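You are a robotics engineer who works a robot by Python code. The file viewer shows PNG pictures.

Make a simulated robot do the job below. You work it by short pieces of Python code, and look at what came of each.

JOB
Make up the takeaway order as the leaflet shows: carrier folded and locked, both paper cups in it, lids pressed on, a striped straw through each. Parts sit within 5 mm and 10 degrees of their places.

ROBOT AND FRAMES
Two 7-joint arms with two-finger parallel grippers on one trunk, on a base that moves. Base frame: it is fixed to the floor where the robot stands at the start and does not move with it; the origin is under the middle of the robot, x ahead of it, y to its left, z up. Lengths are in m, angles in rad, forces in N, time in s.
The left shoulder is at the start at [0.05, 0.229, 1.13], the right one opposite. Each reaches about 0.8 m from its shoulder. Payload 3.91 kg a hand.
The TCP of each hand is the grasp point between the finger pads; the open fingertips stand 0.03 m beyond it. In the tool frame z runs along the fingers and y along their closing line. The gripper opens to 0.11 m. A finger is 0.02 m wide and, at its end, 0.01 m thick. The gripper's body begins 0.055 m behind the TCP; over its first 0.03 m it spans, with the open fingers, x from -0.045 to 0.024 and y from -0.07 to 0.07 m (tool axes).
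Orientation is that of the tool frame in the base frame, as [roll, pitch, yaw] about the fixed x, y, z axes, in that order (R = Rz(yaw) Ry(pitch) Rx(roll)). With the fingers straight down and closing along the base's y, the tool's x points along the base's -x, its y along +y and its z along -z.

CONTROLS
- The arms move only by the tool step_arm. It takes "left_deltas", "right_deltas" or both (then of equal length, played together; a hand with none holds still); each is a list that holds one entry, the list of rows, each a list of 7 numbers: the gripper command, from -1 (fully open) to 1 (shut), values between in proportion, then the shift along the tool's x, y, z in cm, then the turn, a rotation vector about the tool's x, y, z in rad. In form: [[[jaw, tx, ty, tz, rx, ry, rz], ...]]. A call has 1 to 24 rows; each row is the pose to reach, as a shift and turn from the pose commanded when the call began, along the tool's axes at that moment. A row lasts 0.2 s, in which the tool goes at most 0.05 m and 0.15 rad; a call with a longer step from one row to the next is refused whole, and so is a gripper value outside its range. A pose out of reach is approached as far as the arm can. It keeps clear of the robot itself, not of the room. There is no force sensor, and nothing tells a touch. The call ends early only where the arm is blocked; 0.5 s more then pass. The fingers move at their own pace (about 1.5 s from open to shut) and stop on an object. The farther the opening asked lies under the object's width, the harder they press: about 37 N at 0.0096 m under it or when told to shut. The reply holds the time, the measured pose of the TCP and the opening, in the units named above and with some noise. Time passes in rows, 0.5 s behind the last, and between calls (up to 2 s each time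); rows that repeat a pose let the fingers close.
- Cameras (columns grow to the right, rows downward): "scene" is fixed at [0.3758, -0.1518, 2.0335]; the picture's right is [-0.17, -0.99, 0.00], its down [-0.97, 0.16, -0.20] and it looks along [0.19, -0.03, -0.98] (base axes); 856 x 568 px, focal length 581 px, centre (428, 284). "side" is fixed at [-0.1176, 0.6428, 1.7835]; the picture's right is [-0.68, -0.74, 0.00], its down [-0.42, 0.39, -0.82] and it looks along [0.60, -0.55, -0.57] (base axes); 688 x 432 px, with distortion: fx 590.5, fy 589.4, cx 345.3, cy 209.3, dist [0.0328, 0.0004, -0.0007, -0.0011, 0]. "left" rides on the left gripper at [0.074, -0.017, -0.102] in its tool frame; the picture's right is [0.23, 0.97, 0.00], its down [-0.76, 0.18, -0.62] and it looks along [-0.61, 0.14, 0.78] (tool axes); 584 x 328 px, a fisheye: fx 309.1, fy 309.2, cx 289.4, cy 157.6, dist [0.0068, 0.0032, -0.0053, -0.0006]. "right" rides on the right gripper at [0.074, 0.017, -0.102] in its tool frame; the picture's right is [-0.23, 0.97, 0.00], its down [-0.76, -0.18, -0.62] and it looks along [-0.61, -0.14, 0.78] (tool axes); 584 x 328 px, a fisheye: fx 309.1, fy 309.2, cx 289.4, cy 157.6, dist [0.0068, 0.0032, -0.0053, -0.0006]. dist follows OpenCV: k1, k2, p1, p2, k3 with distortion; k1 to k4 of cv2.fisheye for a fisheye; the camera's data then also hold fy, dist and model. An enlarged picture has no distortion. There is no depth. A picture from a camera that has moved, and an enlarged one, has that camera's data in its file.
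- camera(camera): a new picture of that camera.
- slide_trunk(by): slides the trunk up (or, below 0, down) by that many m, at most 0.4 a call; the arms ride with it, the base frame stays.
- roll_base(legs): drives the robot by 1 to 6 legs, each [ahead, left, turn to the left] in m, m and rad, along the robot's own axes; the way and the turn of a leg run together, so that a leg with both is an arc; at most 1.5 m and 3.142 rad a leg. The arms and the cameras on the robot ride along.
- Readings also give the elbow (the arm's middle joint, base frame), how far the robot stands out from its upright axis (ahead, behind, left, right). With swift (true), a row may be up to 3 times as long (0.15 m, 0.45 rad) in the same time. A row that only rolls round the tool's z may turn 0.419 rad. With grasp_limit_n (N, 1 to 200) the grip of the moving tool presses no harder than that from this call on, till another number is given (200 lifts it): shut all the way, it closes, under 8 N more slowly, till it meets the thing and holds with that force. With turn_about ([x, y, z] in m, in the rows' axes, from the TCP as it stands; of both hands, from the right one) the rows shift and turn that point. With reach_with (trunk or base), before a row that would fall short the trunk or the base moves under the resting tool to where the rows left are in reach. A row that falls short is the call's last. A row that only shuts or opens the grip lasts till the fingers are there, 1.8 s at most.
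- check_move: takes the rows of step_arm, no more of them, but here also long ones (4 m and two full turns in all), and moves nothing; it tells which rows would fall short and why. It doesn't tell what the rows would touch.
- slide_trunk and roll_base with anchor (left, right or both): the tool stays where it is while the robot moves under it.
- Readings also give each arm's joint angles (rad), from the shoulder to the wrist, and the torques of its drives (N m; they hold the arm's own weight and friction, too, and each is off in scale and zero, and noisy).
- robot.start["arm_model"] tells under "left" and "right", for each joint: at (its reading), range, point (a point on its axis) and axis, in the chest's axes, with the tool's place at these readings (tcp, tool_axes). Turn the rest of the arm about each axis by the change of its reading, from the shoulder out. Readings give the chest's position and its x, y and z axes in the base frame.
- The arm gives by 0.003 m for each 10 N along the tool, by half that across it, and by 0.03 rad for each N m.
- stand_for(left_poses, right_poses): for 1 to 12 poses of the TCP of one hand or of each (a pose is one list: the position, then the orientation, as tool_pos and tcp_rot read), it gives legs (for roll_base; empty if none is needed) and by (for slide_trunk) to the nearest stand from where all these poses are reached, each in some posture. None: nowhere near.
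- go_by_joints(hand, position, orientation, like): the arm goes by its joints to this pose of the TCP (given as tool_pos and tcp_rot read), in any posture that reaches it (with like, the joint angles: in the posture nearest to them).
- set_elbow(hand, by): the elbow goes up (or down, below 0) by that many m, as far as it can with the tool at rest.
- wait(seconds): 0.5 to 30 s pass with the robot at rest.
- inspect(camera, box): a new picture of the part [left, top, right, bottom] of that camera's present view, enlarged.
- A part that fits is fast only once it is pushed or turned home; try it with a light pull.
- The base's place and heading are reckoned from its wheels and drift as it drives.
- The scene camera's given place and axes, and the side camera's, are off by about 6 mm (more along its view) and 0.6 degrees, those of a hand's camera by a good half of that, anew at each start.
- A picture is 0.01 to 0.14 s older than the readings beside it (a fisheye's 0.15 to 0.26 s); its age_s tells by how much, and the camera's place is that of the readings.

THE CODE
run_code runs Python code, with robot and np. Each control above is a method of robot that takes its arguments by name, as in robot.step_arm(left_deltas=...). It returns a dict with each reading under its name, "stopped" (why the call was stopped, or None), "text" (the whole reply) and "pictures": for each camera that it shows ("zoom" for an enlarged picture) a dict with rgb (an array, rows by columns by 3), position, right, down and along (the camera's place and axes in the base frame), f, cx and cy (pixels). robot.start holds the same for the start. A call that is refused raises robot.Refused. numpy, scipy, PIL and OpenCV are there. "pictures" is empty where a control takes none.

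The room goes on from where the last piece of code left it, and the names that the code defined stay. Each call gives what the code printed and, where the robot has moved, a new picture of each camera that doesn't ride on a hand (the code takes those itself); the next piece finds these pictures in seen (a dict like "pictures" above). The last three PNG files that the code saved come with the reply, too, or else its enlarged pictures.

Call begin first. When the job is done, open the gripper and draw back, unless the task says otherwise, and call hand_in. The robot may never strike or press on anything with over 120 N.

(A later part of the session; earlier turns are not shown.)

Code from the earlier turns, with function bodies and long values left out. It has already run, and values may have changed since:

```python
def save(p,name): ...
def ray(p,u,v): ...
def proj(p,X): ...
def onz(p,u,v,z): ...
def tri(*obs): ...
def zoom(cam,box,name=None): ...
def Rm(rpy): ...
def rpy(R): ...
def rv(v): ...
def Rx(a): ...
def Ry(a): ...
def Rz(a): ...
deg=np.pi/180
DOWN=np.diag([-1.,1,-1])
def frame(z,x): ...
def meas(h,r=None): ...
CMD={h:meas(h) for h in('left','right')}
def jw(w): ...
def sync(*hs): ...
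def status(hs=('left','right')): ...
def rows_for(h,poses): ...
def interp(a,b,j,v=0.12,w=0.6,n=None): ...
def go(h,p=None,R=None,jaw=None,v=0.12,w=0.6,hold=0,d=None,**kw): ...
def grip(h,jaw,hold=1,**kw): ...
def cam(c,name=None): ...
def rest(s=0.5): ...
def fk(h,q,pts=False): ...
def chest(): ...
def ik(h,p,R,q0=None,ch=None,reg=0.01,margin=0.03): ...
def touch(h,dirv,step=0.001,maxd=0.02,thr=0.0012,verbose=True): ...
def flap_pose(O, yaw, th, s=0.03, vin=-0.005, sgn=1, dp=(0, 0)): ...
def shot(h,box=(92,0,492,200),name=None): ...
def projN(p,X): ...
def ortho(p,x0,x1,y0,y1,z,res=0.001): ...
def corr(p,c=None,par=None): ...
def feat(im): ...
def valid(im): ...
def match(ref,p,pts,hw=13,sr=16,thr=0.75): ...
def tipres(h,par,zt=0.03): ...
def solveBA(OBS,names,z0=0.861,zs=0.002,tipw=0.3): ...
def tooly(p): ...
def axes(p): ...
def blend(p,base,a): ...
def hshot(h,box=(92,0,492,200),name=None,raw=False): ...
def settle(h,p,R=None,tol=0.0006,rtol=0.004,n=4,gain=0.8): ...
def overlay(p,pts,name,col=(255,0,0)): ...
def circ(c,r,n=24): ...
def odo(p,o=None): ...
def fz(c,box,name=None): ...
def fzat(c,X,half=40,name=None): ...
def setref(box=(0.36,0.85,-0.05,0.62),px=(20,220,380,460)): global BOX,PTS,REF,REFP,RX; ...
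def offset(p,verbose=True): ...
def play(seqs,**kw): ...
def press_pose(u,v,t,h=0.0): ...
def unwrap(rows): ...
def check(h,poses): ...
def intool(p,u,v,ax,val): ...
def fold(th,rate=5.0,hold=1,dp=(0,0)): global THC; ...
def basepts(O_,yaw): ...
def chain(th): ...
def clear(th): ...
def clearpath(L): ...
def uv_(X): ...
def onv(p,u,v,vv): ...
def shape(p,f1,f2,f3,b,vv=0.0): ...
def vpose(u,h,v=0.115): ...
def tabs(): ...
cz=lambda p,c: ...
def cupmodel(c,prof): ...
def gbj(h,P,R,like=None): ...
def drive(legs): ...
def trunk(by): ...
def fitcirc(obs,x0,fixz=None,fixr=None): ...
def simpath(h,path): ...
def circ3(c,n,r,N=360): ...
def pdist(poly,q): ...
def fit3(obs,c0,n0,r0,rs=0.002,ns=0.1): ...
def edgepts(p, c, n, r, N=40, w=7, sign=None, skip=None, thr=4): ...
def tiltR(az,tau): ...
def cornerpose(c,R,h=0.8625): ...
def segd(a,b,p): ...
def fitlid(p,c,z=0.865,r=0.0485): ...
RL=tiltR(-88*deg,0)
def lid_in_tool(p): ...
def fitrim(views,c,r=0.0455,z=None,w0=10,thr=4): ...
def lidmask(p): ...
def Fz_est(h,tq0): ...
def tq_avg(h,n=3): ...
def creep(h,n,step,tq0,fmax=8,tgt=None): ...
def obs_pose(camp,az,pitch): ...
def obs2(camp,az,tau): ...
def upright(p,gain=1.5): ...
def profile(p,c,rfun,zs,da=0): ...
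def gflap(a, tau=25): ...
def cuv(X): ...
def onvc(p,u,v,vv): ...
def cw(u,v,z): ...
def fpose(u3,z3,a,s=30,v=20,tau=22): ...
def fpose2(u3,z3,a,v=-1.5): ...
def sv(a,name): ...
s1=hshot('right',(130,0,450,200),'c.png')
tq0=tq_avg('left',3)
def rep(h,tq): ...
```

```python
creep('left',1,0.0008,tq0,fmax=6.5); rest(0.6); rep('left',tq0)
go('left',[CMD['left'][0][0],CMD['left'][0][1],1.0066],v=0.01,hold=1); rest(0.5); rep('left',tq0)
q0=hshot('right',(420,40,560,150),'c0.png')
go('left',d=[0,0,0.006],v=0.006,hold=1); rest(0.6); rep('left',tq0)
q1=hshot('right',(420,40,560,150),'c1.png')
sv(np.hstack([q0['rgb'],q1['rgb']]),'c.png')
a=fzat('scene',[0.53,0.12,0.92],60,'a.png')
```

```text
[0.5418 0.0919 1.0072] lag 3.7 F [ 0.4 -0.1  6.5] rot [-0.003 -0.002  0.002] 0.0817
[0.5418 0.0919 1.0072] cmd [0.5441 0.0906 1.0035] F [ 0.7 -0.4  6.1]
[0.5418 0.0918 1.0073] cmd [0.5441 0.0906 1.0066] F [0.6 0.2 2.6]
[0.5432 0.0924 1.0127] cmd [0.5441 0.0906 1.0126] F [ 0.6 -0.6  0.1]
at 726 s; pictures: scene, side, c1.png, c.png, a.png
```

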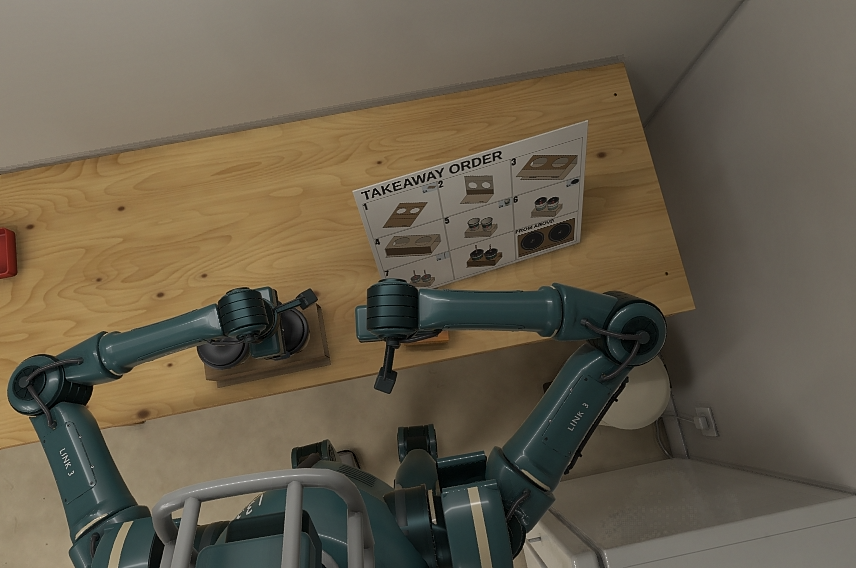

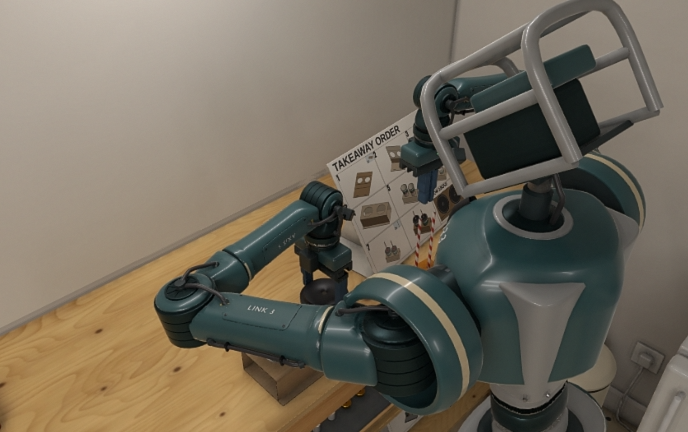

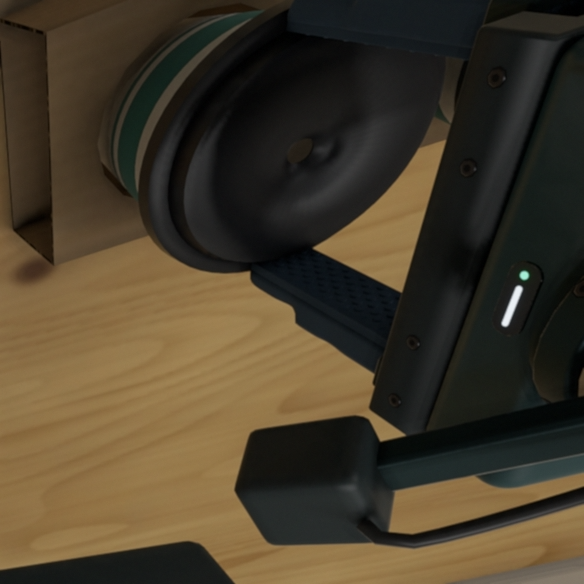

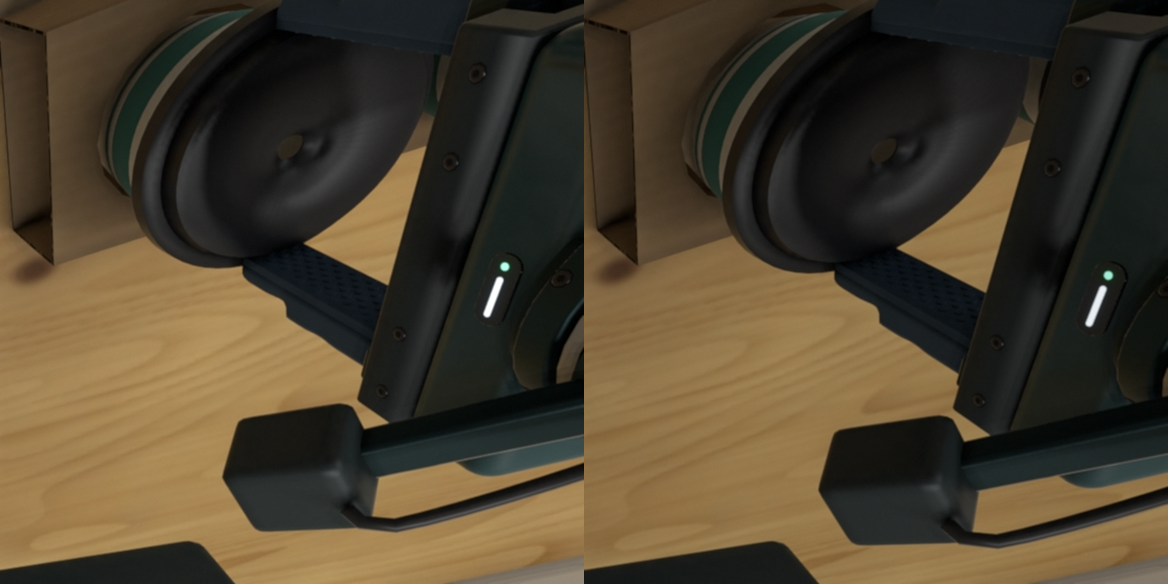

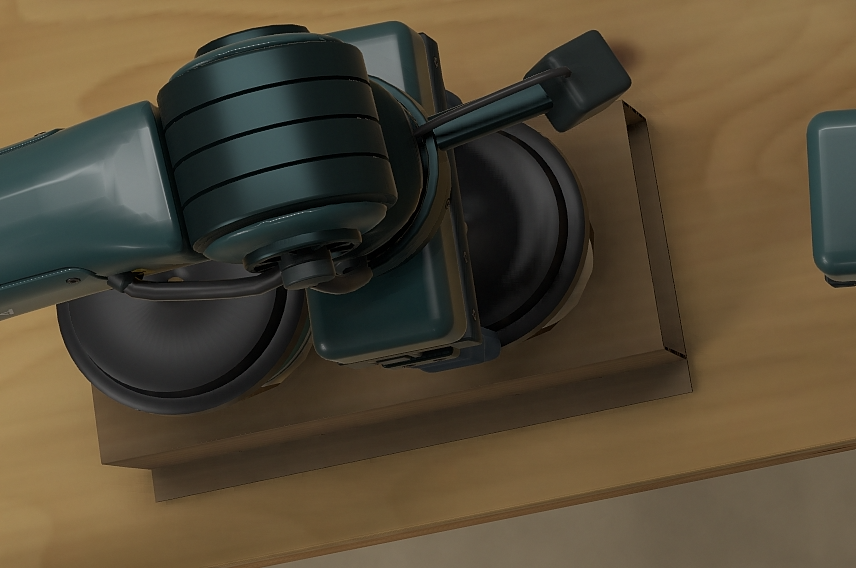

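```python
go('left',d=[-0.0028,-0.0028,-0.002],v=0.006,hold=1); rep('left',tq0)
for i in range(3):
    e=np.array([0.5402,0.0895])-meas('left')[0][:2]
    if np.abs(e).max()<0.001: break
    go('left',d=[*(0.6*e),0],v=0.006,hold=1); rep('left',tq0)
go('left',[*CMD['left'][0][:2],1.0062],v=0.005,hold=1); rep('left',tq0)
```

```text
[0.5398 0.0882 1.0109] cmd [0.5413 0.0878 1.0106] F [-0.3  1.   1.1]
[0.5399 0.0894 1.0115] cmd [0.5416 0.0886 1.0106] F [ 1.3 -2.  -1.6]
[0.5393 0.0893 1.0065] cmd [0.5416 0.0886 1.0062] F [-0.2  0.5  4.7]
at 729 s; pictures: scene, side
```

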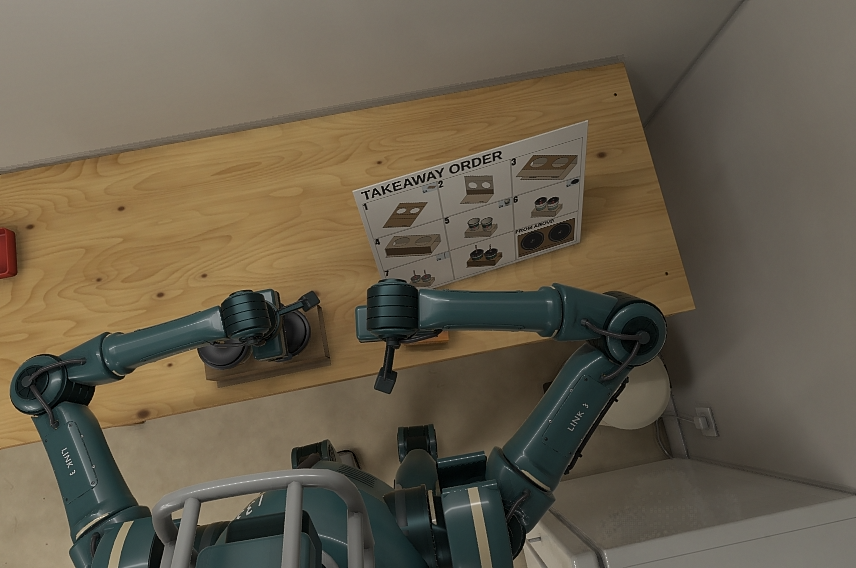

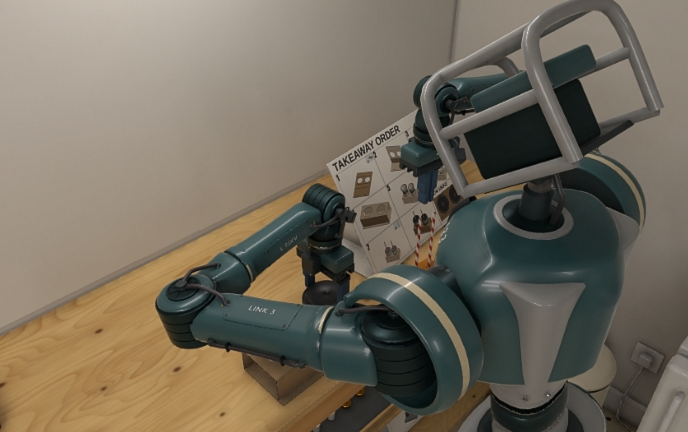

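```python
go('left',d=[0,0,0.0012],v=0.005,hold=1); rep('left',tq0)
grip('left',jw(0.098),hold=2)
go('left',d=[0,0,0.05],v=0.04,hold=1); rest(0.6)
pA=hshot('left',(190,0,390,150),'c.png')
go('left',[0.538,0.20,1.07],RL,v=0.08,hold=1); rest(0.6)
pB=hshot('left',(190,0,390,150),'d.png')
```

```text
[0.5394 0.0893 1.0066] cmd [0.5416 0.0886 1.0074] F [ 0.4 -0.1  2.4]
at 736 s; pictures: scene, side, c.png, d.png
```

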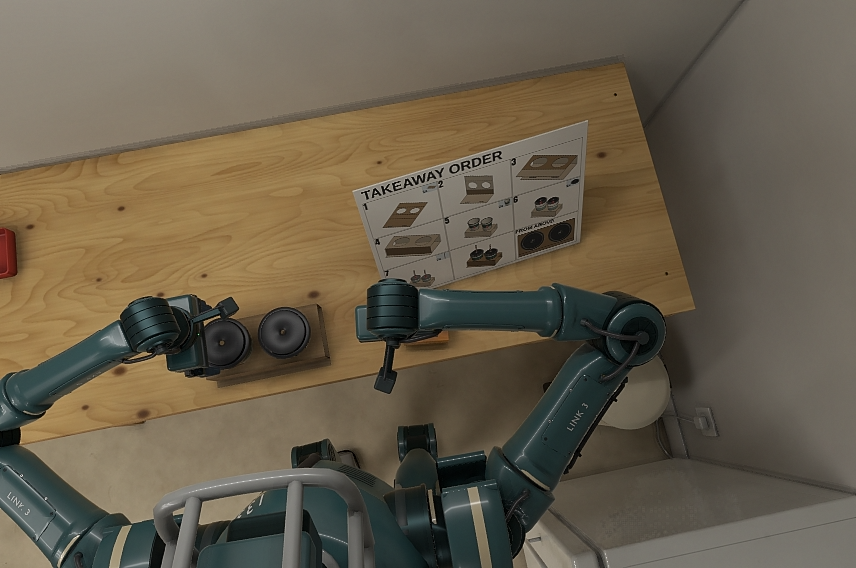

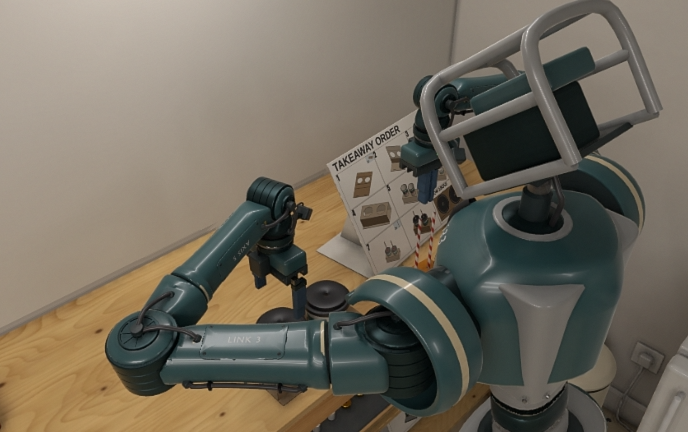

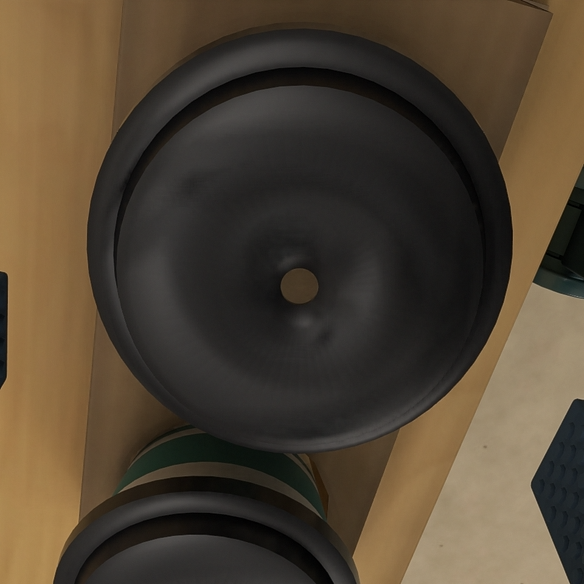

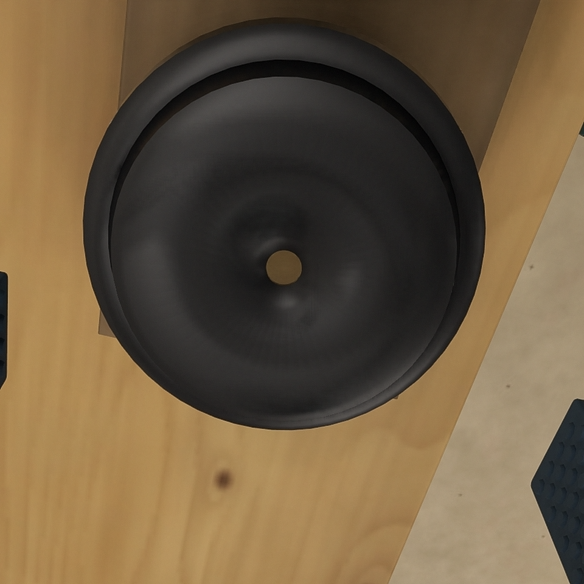

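```python
HR=onz(pA,299.5,286,0.9815); HL=onz(pB,284,267.5,0.9815); print(HR,HL, np.linalg.norm(onz(pA,281,286,0.9815)-onz(pA,318,286,0.9815)))
go('left',[0.54,0.36,1.10],RL,jaw=jw(0.02),v=0.1)
go('right',[0.56,-0.12,1.15],Rz(-5*deg)@DOWN,v=0.08,hold=1); rest(0.6)
s2=hshot('right',(150,0,350,130),'c.png')
go('right',[0.545,-0.21,1.14],Rz(-5*deg)@DOWN,v=0.08,hold=1); rest(0.6)
s3=hshot('right',(250,0,450,130),'d.png')
```

```text
[0.5401 0.0883 0.9815] [0.5391 0.2002 0.9815] 0.008214857745115963
at 743 s; pictures: scene, side, c.png, d.png
```

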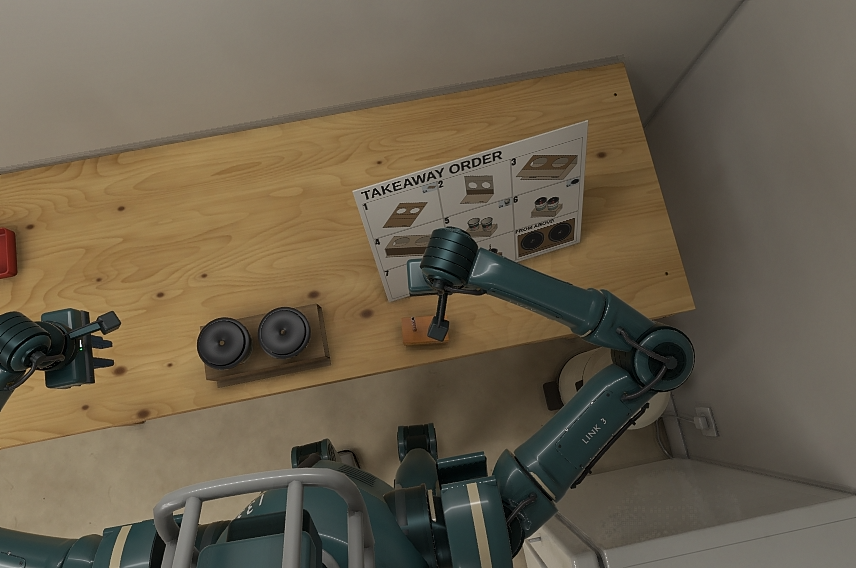

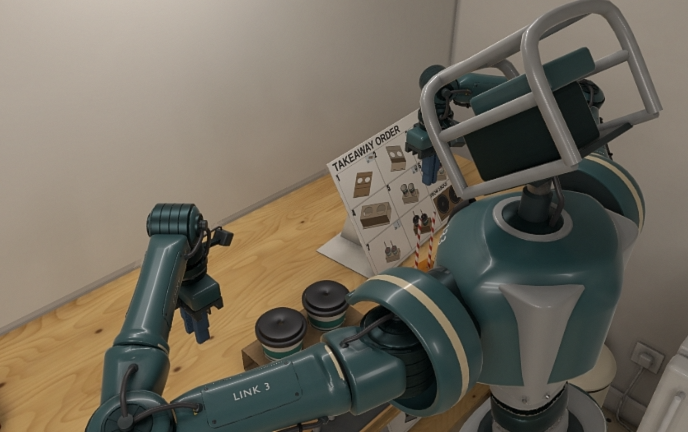

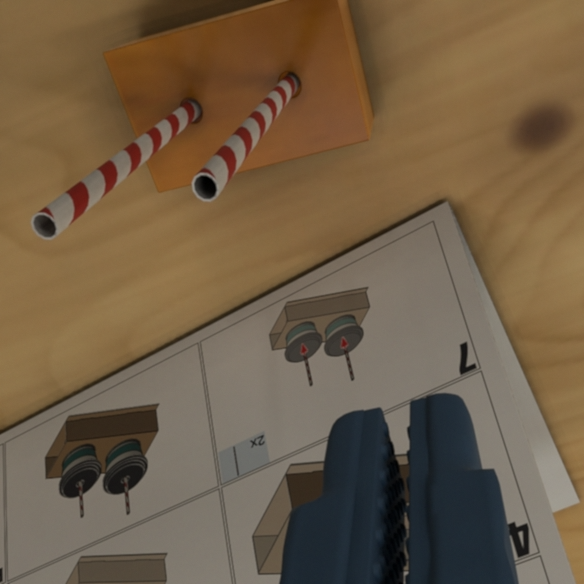

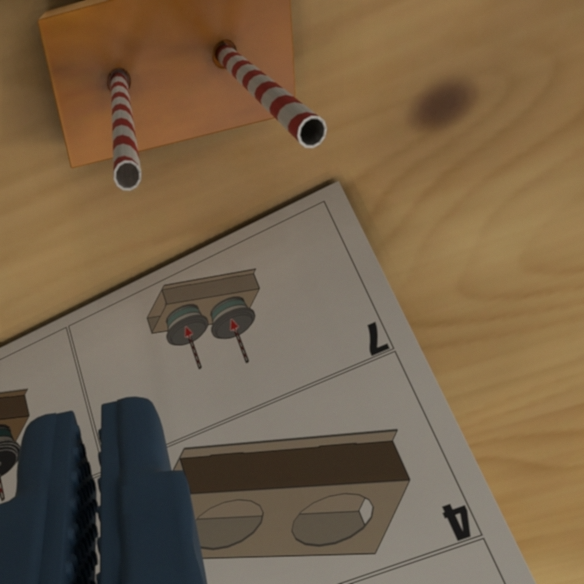

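```python
SA,e=tri((s2,205.5,187),(s3,312,132)); print('A top',SA,e*1000)
SB,e=tri((s2,44.5,225),(s3,127,176),(s1,183,330)); print('B top',SB,e*1000)
FA,e=tri((s2,288,84),(s3,226,54),(s1,272,214)); print('A hole',FA,e*1000)
FB,e=tri((s2,190,111),(s3,119,81),(s1,219,228)); print('B hole',FB,e*1000)
print('dia',np.linalg.norm(onz(s3,297,132,SA[2])-onz(s3,327,132,SA[2])),'hole',np.linalg.norm(onz(s3,107,81,FB[2])-onz(s3,131,81,FB[2])))
l=hshot('right',(205,85,305,150),'c.png')
```

```text
A top [ 0.5131 -0.1507  1.0644] [0.052 0.052]
B top [ 0.5091 -0.1901  1.0643] [0.0617 0.1644 0.1335]
A hole [ 0.5117 -0.1509  0.9139] [0.5661 0.5046 0.6112]
B hole [ 0.508  -0.1904  0.9165] [0.3703 0.2094 0.4663]
dia 0.006293216602009174 hole 0.008856205565767258
at 743 s; pictures: c.png
```

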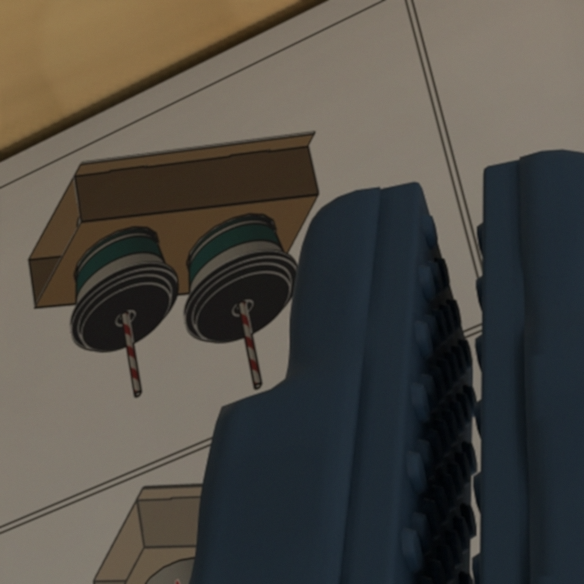

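```python
pr=[([*SA[:2],1.12],DOWN),([*SA[:2],1.06],DOWN),([*SA[:2],1.21],DOWN),([*HL[:2],1.21],DOWN),([*HL[:2],1.06],DOWN)]
simpath('right',pr); print(check('right',pr))
RO=gflap(270,8); PO=np.array([HL[0]-0.024,HL[1]+0.17,1.03])
pl=[([0.53,0.40,1.08],RO),(PO,RO)]
simpath('left',pl); print(check('left',pl))
go('right',[*SA[:2],1.125],DOWN,jaw=jw(0.022),v=0.08,hold=1,grasp_limit_n=5)
print(settle('right',[*SA[:2],1.105],DOWN,n=3,gain=1.0)); rest(0.5)
s=hshot('right',(210,30,370,170),'c.png'); overlay(s,[SA,SB],'c.png')
```

```text
right [ 1.77  0.9  -1.5   2.17 -1.33  1.69 -1.84] 0.0 0.0 elbow [ 0.4154 -0.4322  1.2701]
right [ 1.66  0.91 -1.58  2.21 -1.5   1.58 -1.83] 0.0 0.0 elbow [ 0.4159 -0.4351  1.2443]
right [ 1.94  0.84 -1.39  2.04 -1.13  1.85 -1.85] 0.0 0.0 elbow [ 0.4162 -0.4204  1.3093]
right [ 1.99 -0.31 -1.48  1.04 -1.21  1.73 -1.73] 0.0 0.0 elbow [ 0.4725 -0.0879  1.345 ]
right [ 1.74 -0.28 -1.69  1.23 -1.36  1.47 -1.65] 0.0 0.0 elbow [ 0.4972 -0.0966  1.2744]
every row is in reach
left [ 1.1   1.51 -1.46  1.5  -0.13  1.5  -1.92] 0.0 0.0 elbow [0.2415 0.5627 1.2113]
left [ 1.02  1.49 -1.53  1.57 -0.11  1.39 -2.07] 0.0 0.0 elbow [0.2451 0.5618 1.2035]
every row is in reach
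[-0.8895  0.645   0.    ]
at 747 s; pictures: scene, side, c.png
```

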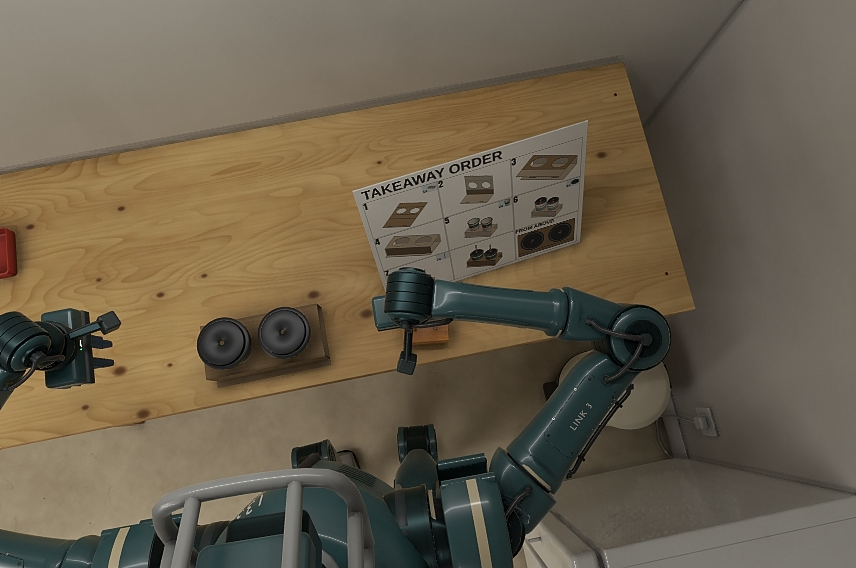

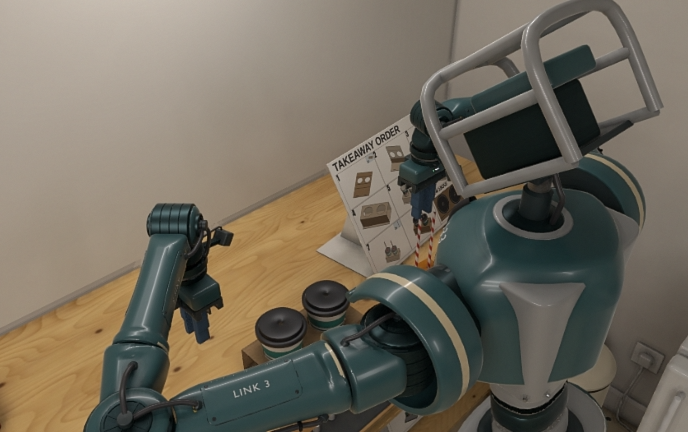

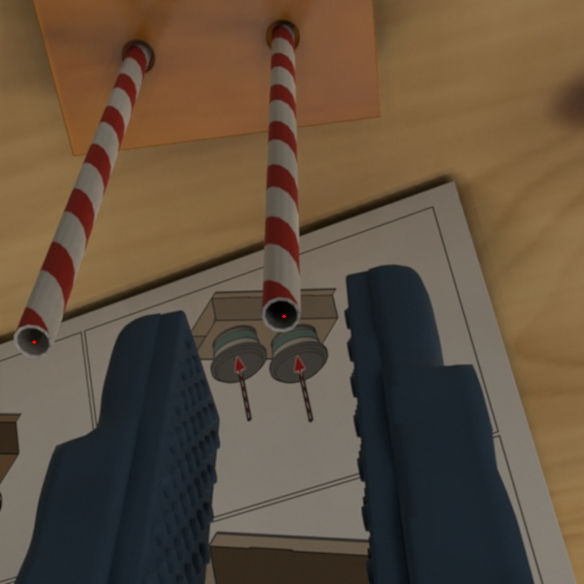

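```python
go('left',[0.53,0.40,1.08],RO,v=0.1); go('left',PO,RO,v=0.08)
PS=np.array([SA[0]-0.0002,SA[1]-0.0002,1.0594])
go('right',PS,DOWN,v=0.04,hold=1); print(settle('right',PS,DOWN,n=3))
print(grip('right',jw(0.010),hold=1,grasp_limit_n=4))
print(grip('right',jw(0.004),hold=4,grasp_limit_n=4)); rest(0.5); status(['right'])
s=hshot('right',(210,0,370,170),'c.png')
```

```text
[ 0.1105  0.645  -0.2   ]
0.0081
0.0056
right p [ 0.5127 -0.1514  1.0596] err mm [0.6 0.9 1.3] rot err [-0.004  0.001 -0.008] w 0.0056 q [1.634, 0.915, -1.571, 2.213, -1.508, 1.588, -1.836] tq [9.87, 0.19, 5.66, -0.64, 0.07, 0.03, -0.03]
at 758 s; pictures: scene, side, c.png
```

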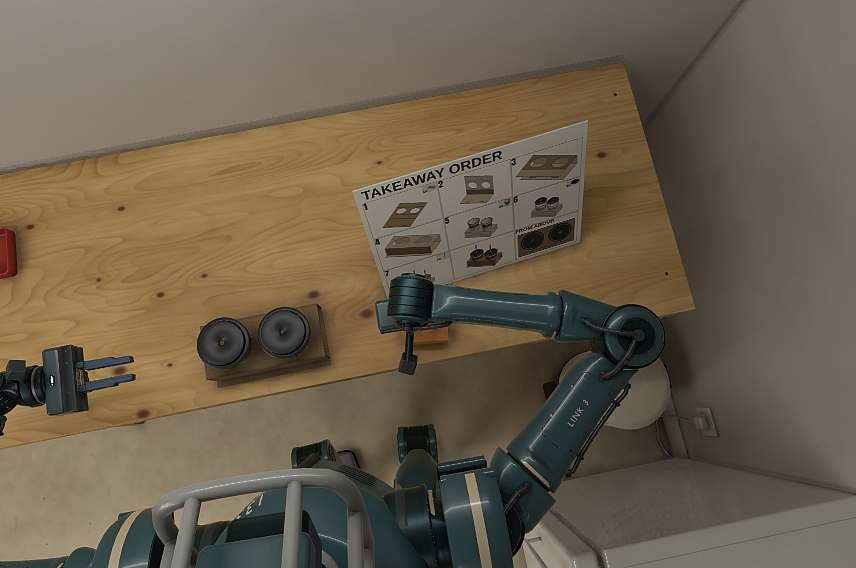

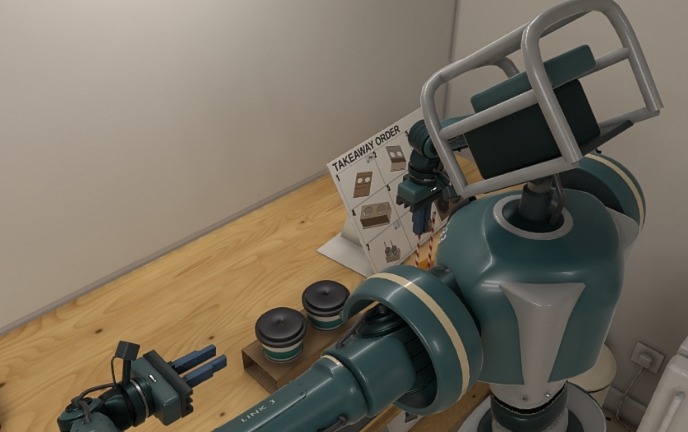

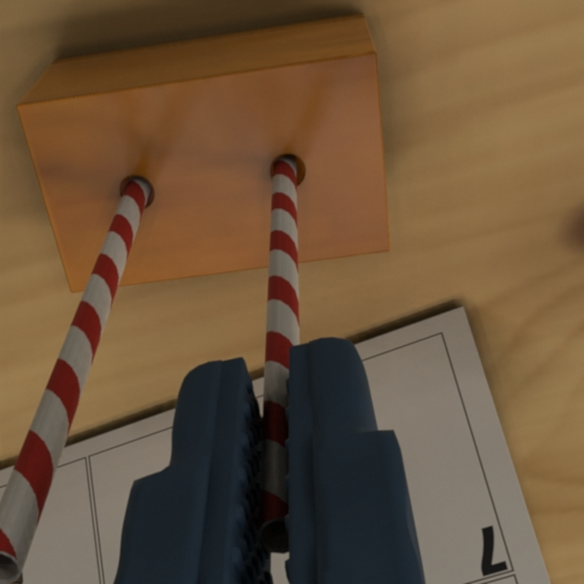

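```python
go('right',d=[0,0.0006,0.02],v=0.02,hold=1); rest(0.5)
s=hshot('right',(210,0,370,170),'c.png')
go('right',d=[0,0,0.05],v=0.03)
go('right',[*CMD['right'][0][:2],1.215],v=0.06,hold=1); rest(0.6); status(['right'])
s=hshot('right',(210,0,370,170),'d.png')
```

```text
right p [ 0.5115 -0.1514  1.2153] err mm [-0.6  0.3  0.3] rot err [-0.004  0.001 -0.008] w 0.0056 q [1.944, 0.841, -1.398, 2.042, -1.129, 1.845, -1.848] tq [9.65, -0.73, 5.47, -2.39, 0.04, 0.03, -0.02]
at 764 s; pictures: scene, side, c.png, d.png
```

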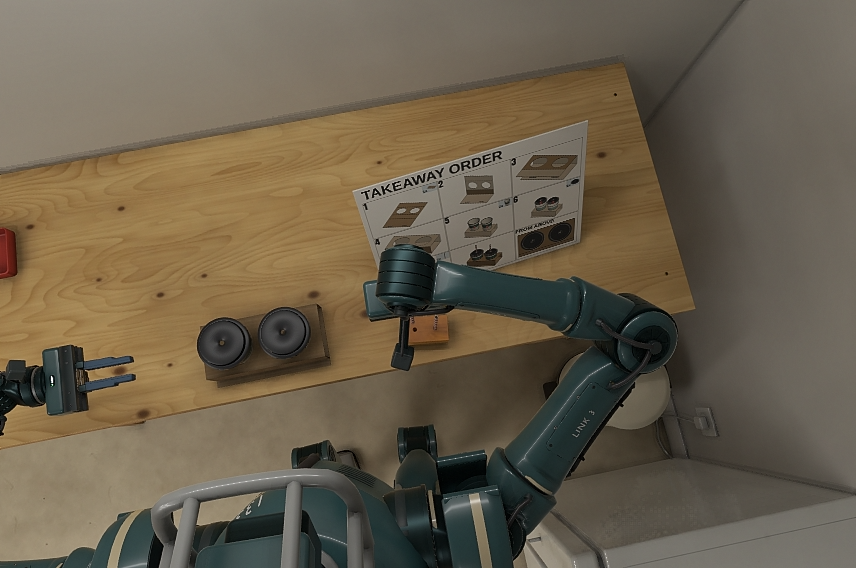

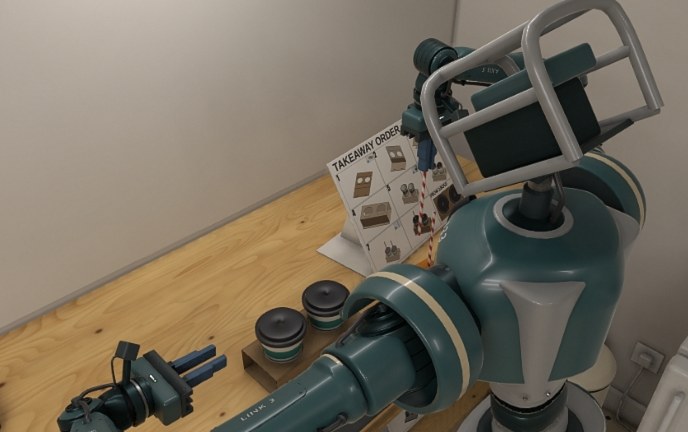

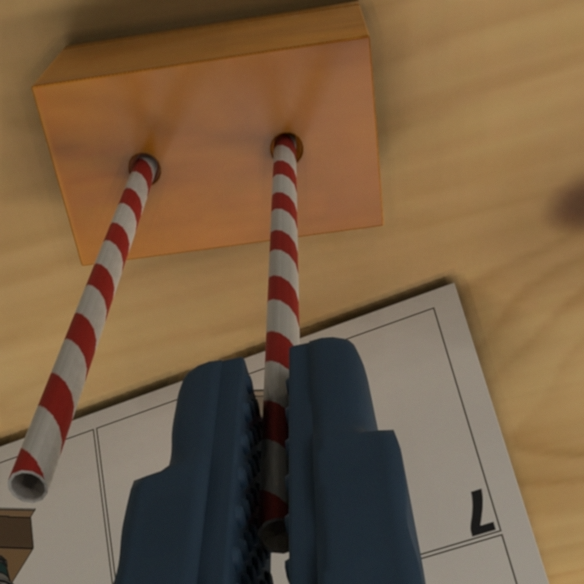

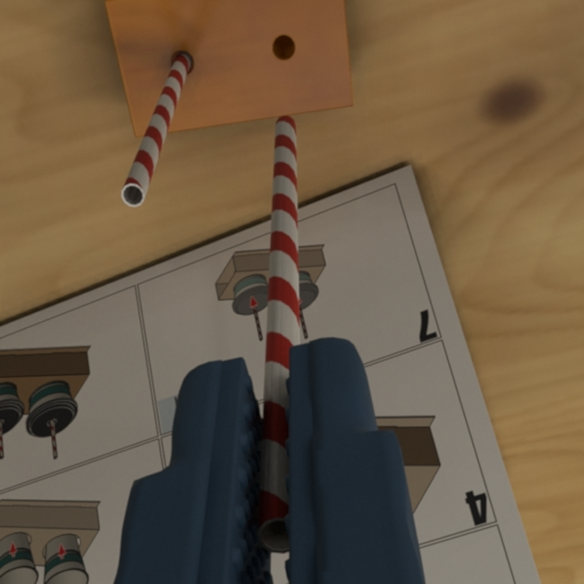

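```python
go('right',[0.53,0.0,1.215],DOWN,v=0.1)
go('right',[HL[0],HL[1],1.215],DOWN,v=0.08)
go('right',[HL[0],HL[1],1.195],DOWN,v=0.03,hold=1); rest(0.6); status()
s=hshot('right',(260,0,320,60),'c.png')
base=cam('left'); print(projN(base,np.array([HL,HL+[0,0,0.1]])) if True else 0)
l=hshot('left',(190,0,390,160),'d.png')
```

```text
left p [0.5129 0.3712 1.0311] err mm [-2.2  1.   1.1] rot err [ 0.    -0.002  0.004] w 0.0203 q [0.962, 1.492, -1.484, 1.573, -0.11, 1.386, -2.077] tq [5.53, 6.22, 3.74, -0.14, 0.8, 0.44, -0.1]
right p [0.5399 0.2017 1.1961] err mm [0.8 1.5 1.1] rot err [-0.002  0.002 -0.005] w 0.0056 q [1.957, -0.307, -1.504, 1.07, -1.22, 1.696, -1.723] tq [12.26, 3.71, 5.24, -2.57, 0.06, 0.02, -0.01]
[[262.5328  46.5947]
 [286.7138 -92.3671]]
at 771 s; pictures: scene, side, c.png, d.png
```

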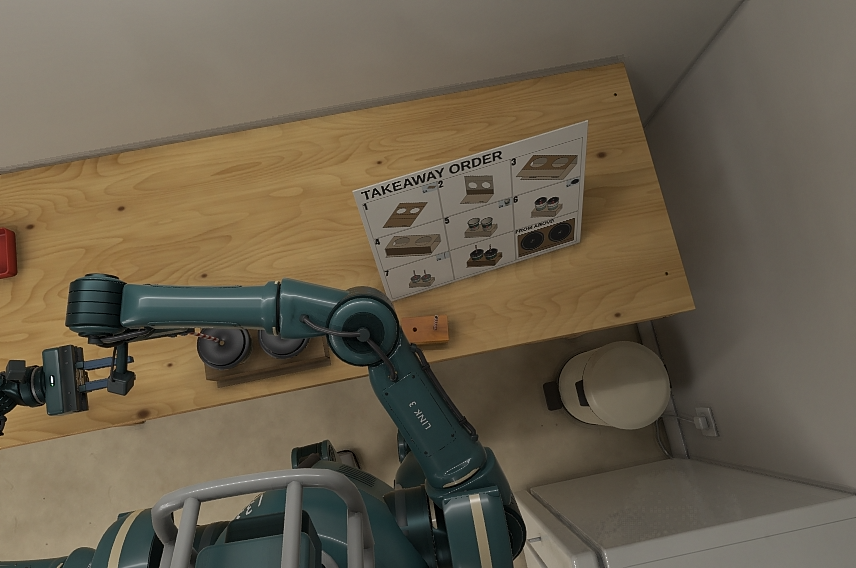

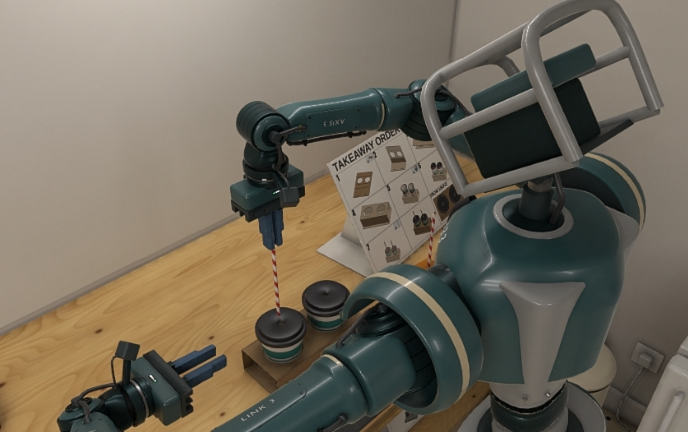

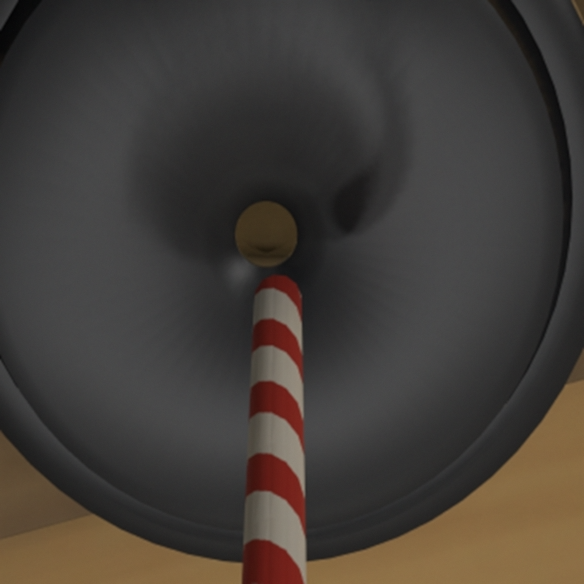

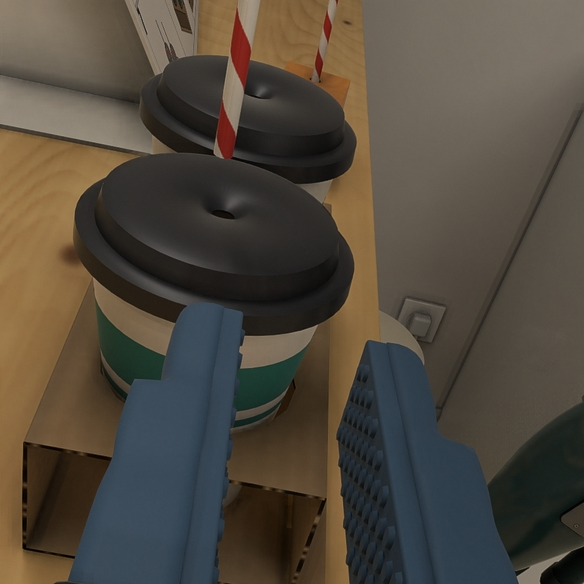

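```python
l=hshot('left',(240,10,300,62),'d.png')
```

```text
at 771 s; pictures: d.png
```

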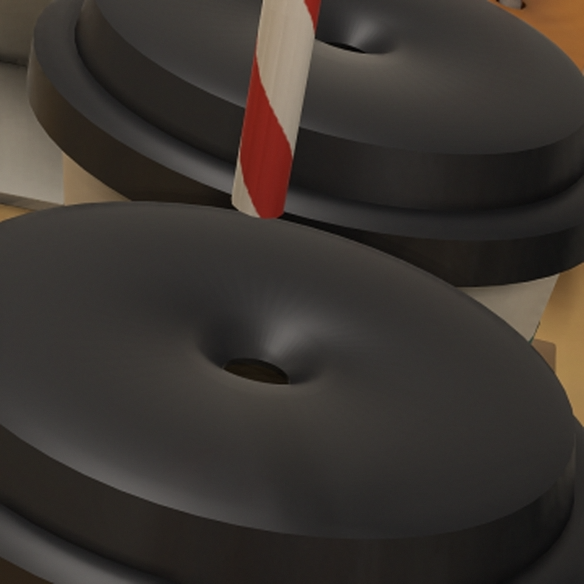

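```python
T,e=tri((s,279,298),(l,258,207)); H,e2=tri((s,266.5,233.5),(l,255,376)); print(T,e*1000,H,e2*1000,(H-T)*1000)
mp,mR=meas('right'); TT=mR.T@(T-mp); print('tip in tool',TT*1000)
```

```text
[0.541  0.2014 1.0022] [1.0004 1.0004] [0.5379 0.2002 0.9816] [1.1402 1.1402] [ -3.0931  -1.1499 -20.5939]
tip in tool [ -1.5002  -0.0189 193.9468]
at 771 s; pictures: none, as the robot has not moved
```

```python
def tipnow(TT):
    mp,mR=meas('right'); return mp+mR@TT
def aim(TT,H,z,n=4,tol=0.0007):
    for i in range(n):
        e=np.array([H[0],H[1],z])-tipnow(TT); print('err',(e*1000).round(1))
        if np.abs(e[:2]).max()<tol and abs(e[2])<0.002: return
        go('right',d=e*(1 if i==0 else 0.6),v=0.02,hold=1)
    print('err',((np.array([H[0],H[1],z])-tipnow(TT))*1000).round(1))
aim(TT,H,0.9875); rest(0.6)
s=hshot('right',(260,0,320,60),'c.png'); l=hshot('left',(240,10,300,62),'d.png')
```

```text
err [ -3.1  -1.1 -14.7]
err [-1.4  0.5  1. ]
err [ 0.1  1.1 -0.6]
err [ 2.1  0.2 -1.7]
err [-0.4 -1.  -0.1]
at 774 s; pictures: scene, side, c.png, d.png
```

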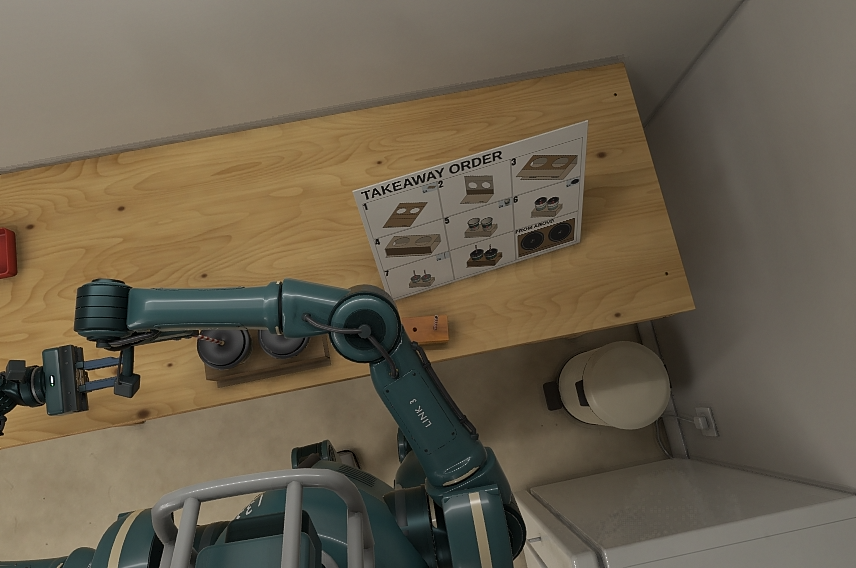

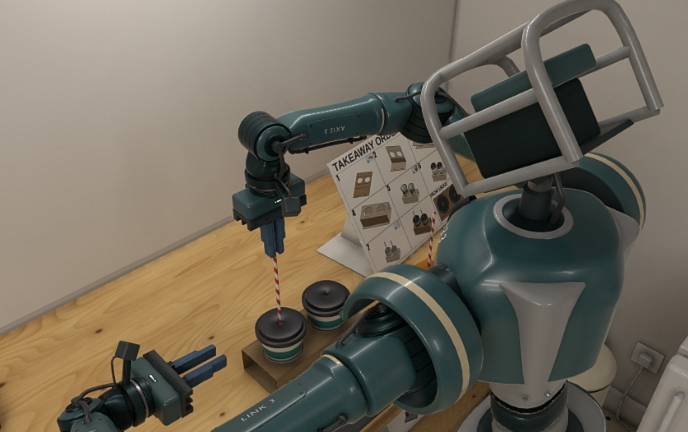

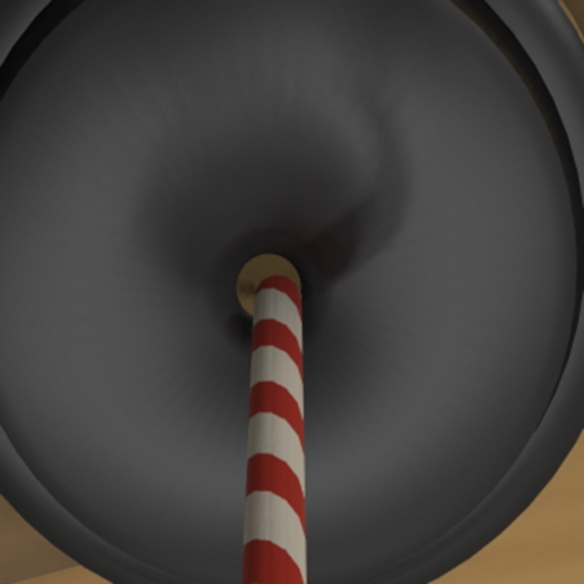

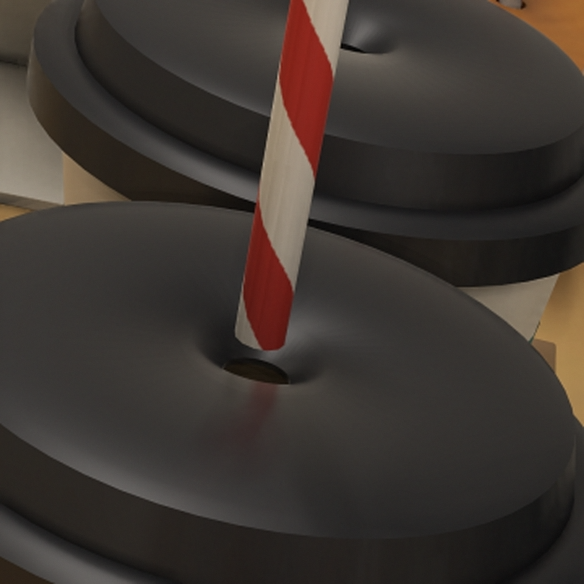

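```python
tq0=tq_avg('right',2)
go('right',d=[0,-0.0007,-0.002],v=0.01); print(tipnow(TT))
go('right',d=[0,0,-0.008],v=0.008,hold=1); rest(0.6); print(tipnow(TT)); rep('right',tq0)
s=hshot('right',(260,0,320,60),'c.png'); l=hshot('left',(240,10,300,62),'d.png')
```

```text
[0.5384 0.1999 0.9851]
[0.5374 0.1998 0.9779]
[0.5363 0.2001 1.1718] cmd [0.5365 0.1993 1.1697] F [ 0.5 -0.3 -0.4]
at 778 s; pictures: scene, side, c.png, d.png
```

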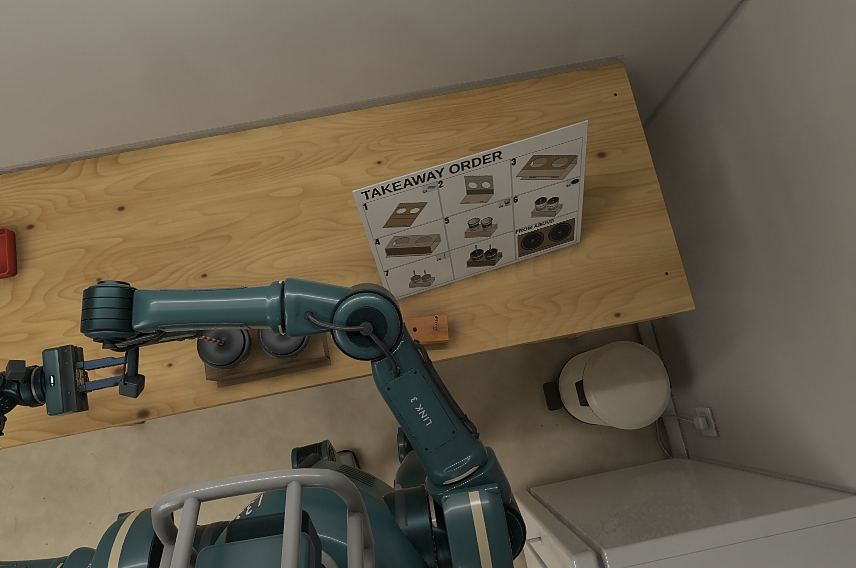

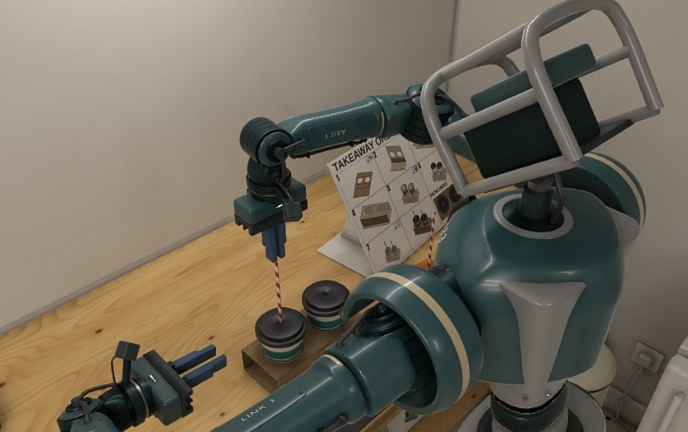

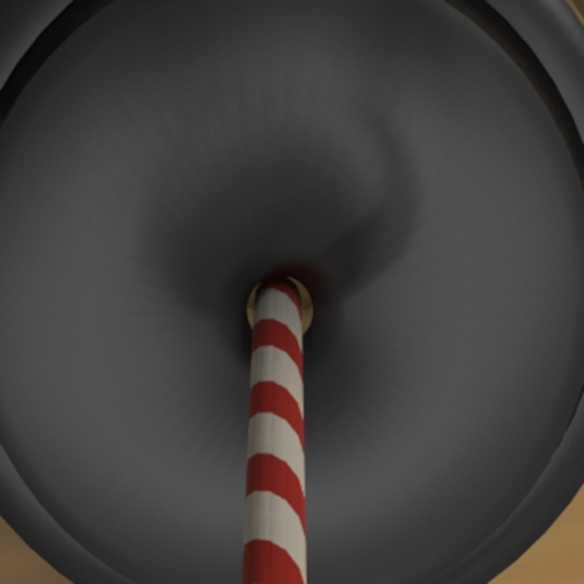

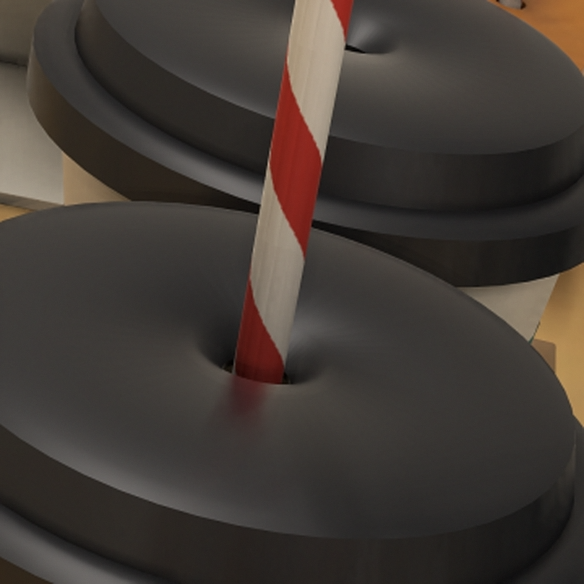

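```python
go('right',d=[0.0007,0,-0.03],v=0.02,hold=1); print(tipnow(TT)); rep('right',tq0)
go('right',d=[0.0003,0,-0.035],v=0.03,hold=1); print(tipnow(TT))
go('right',d=[0.0003,0,-0.032],v=0.03,hold=1); rest(0.6); print(tipnow(TT))
s=hshot('right',(210,0,370,170),'c.png'); l=hshot('left',(190,0,390,160),'d.png')
```

```text
[0.5399 0.2006 0.9466]
[0.5388 0.2005 1.1405] cmd [0.5372 0.1993 1.1397] F [ 1.7  1.3 -0.1]
[0.5389 0.2006 0.9116]
[0.54   0.2002 0.8792]
at 783 s; pictures: scene, side, c.png, d.png
```

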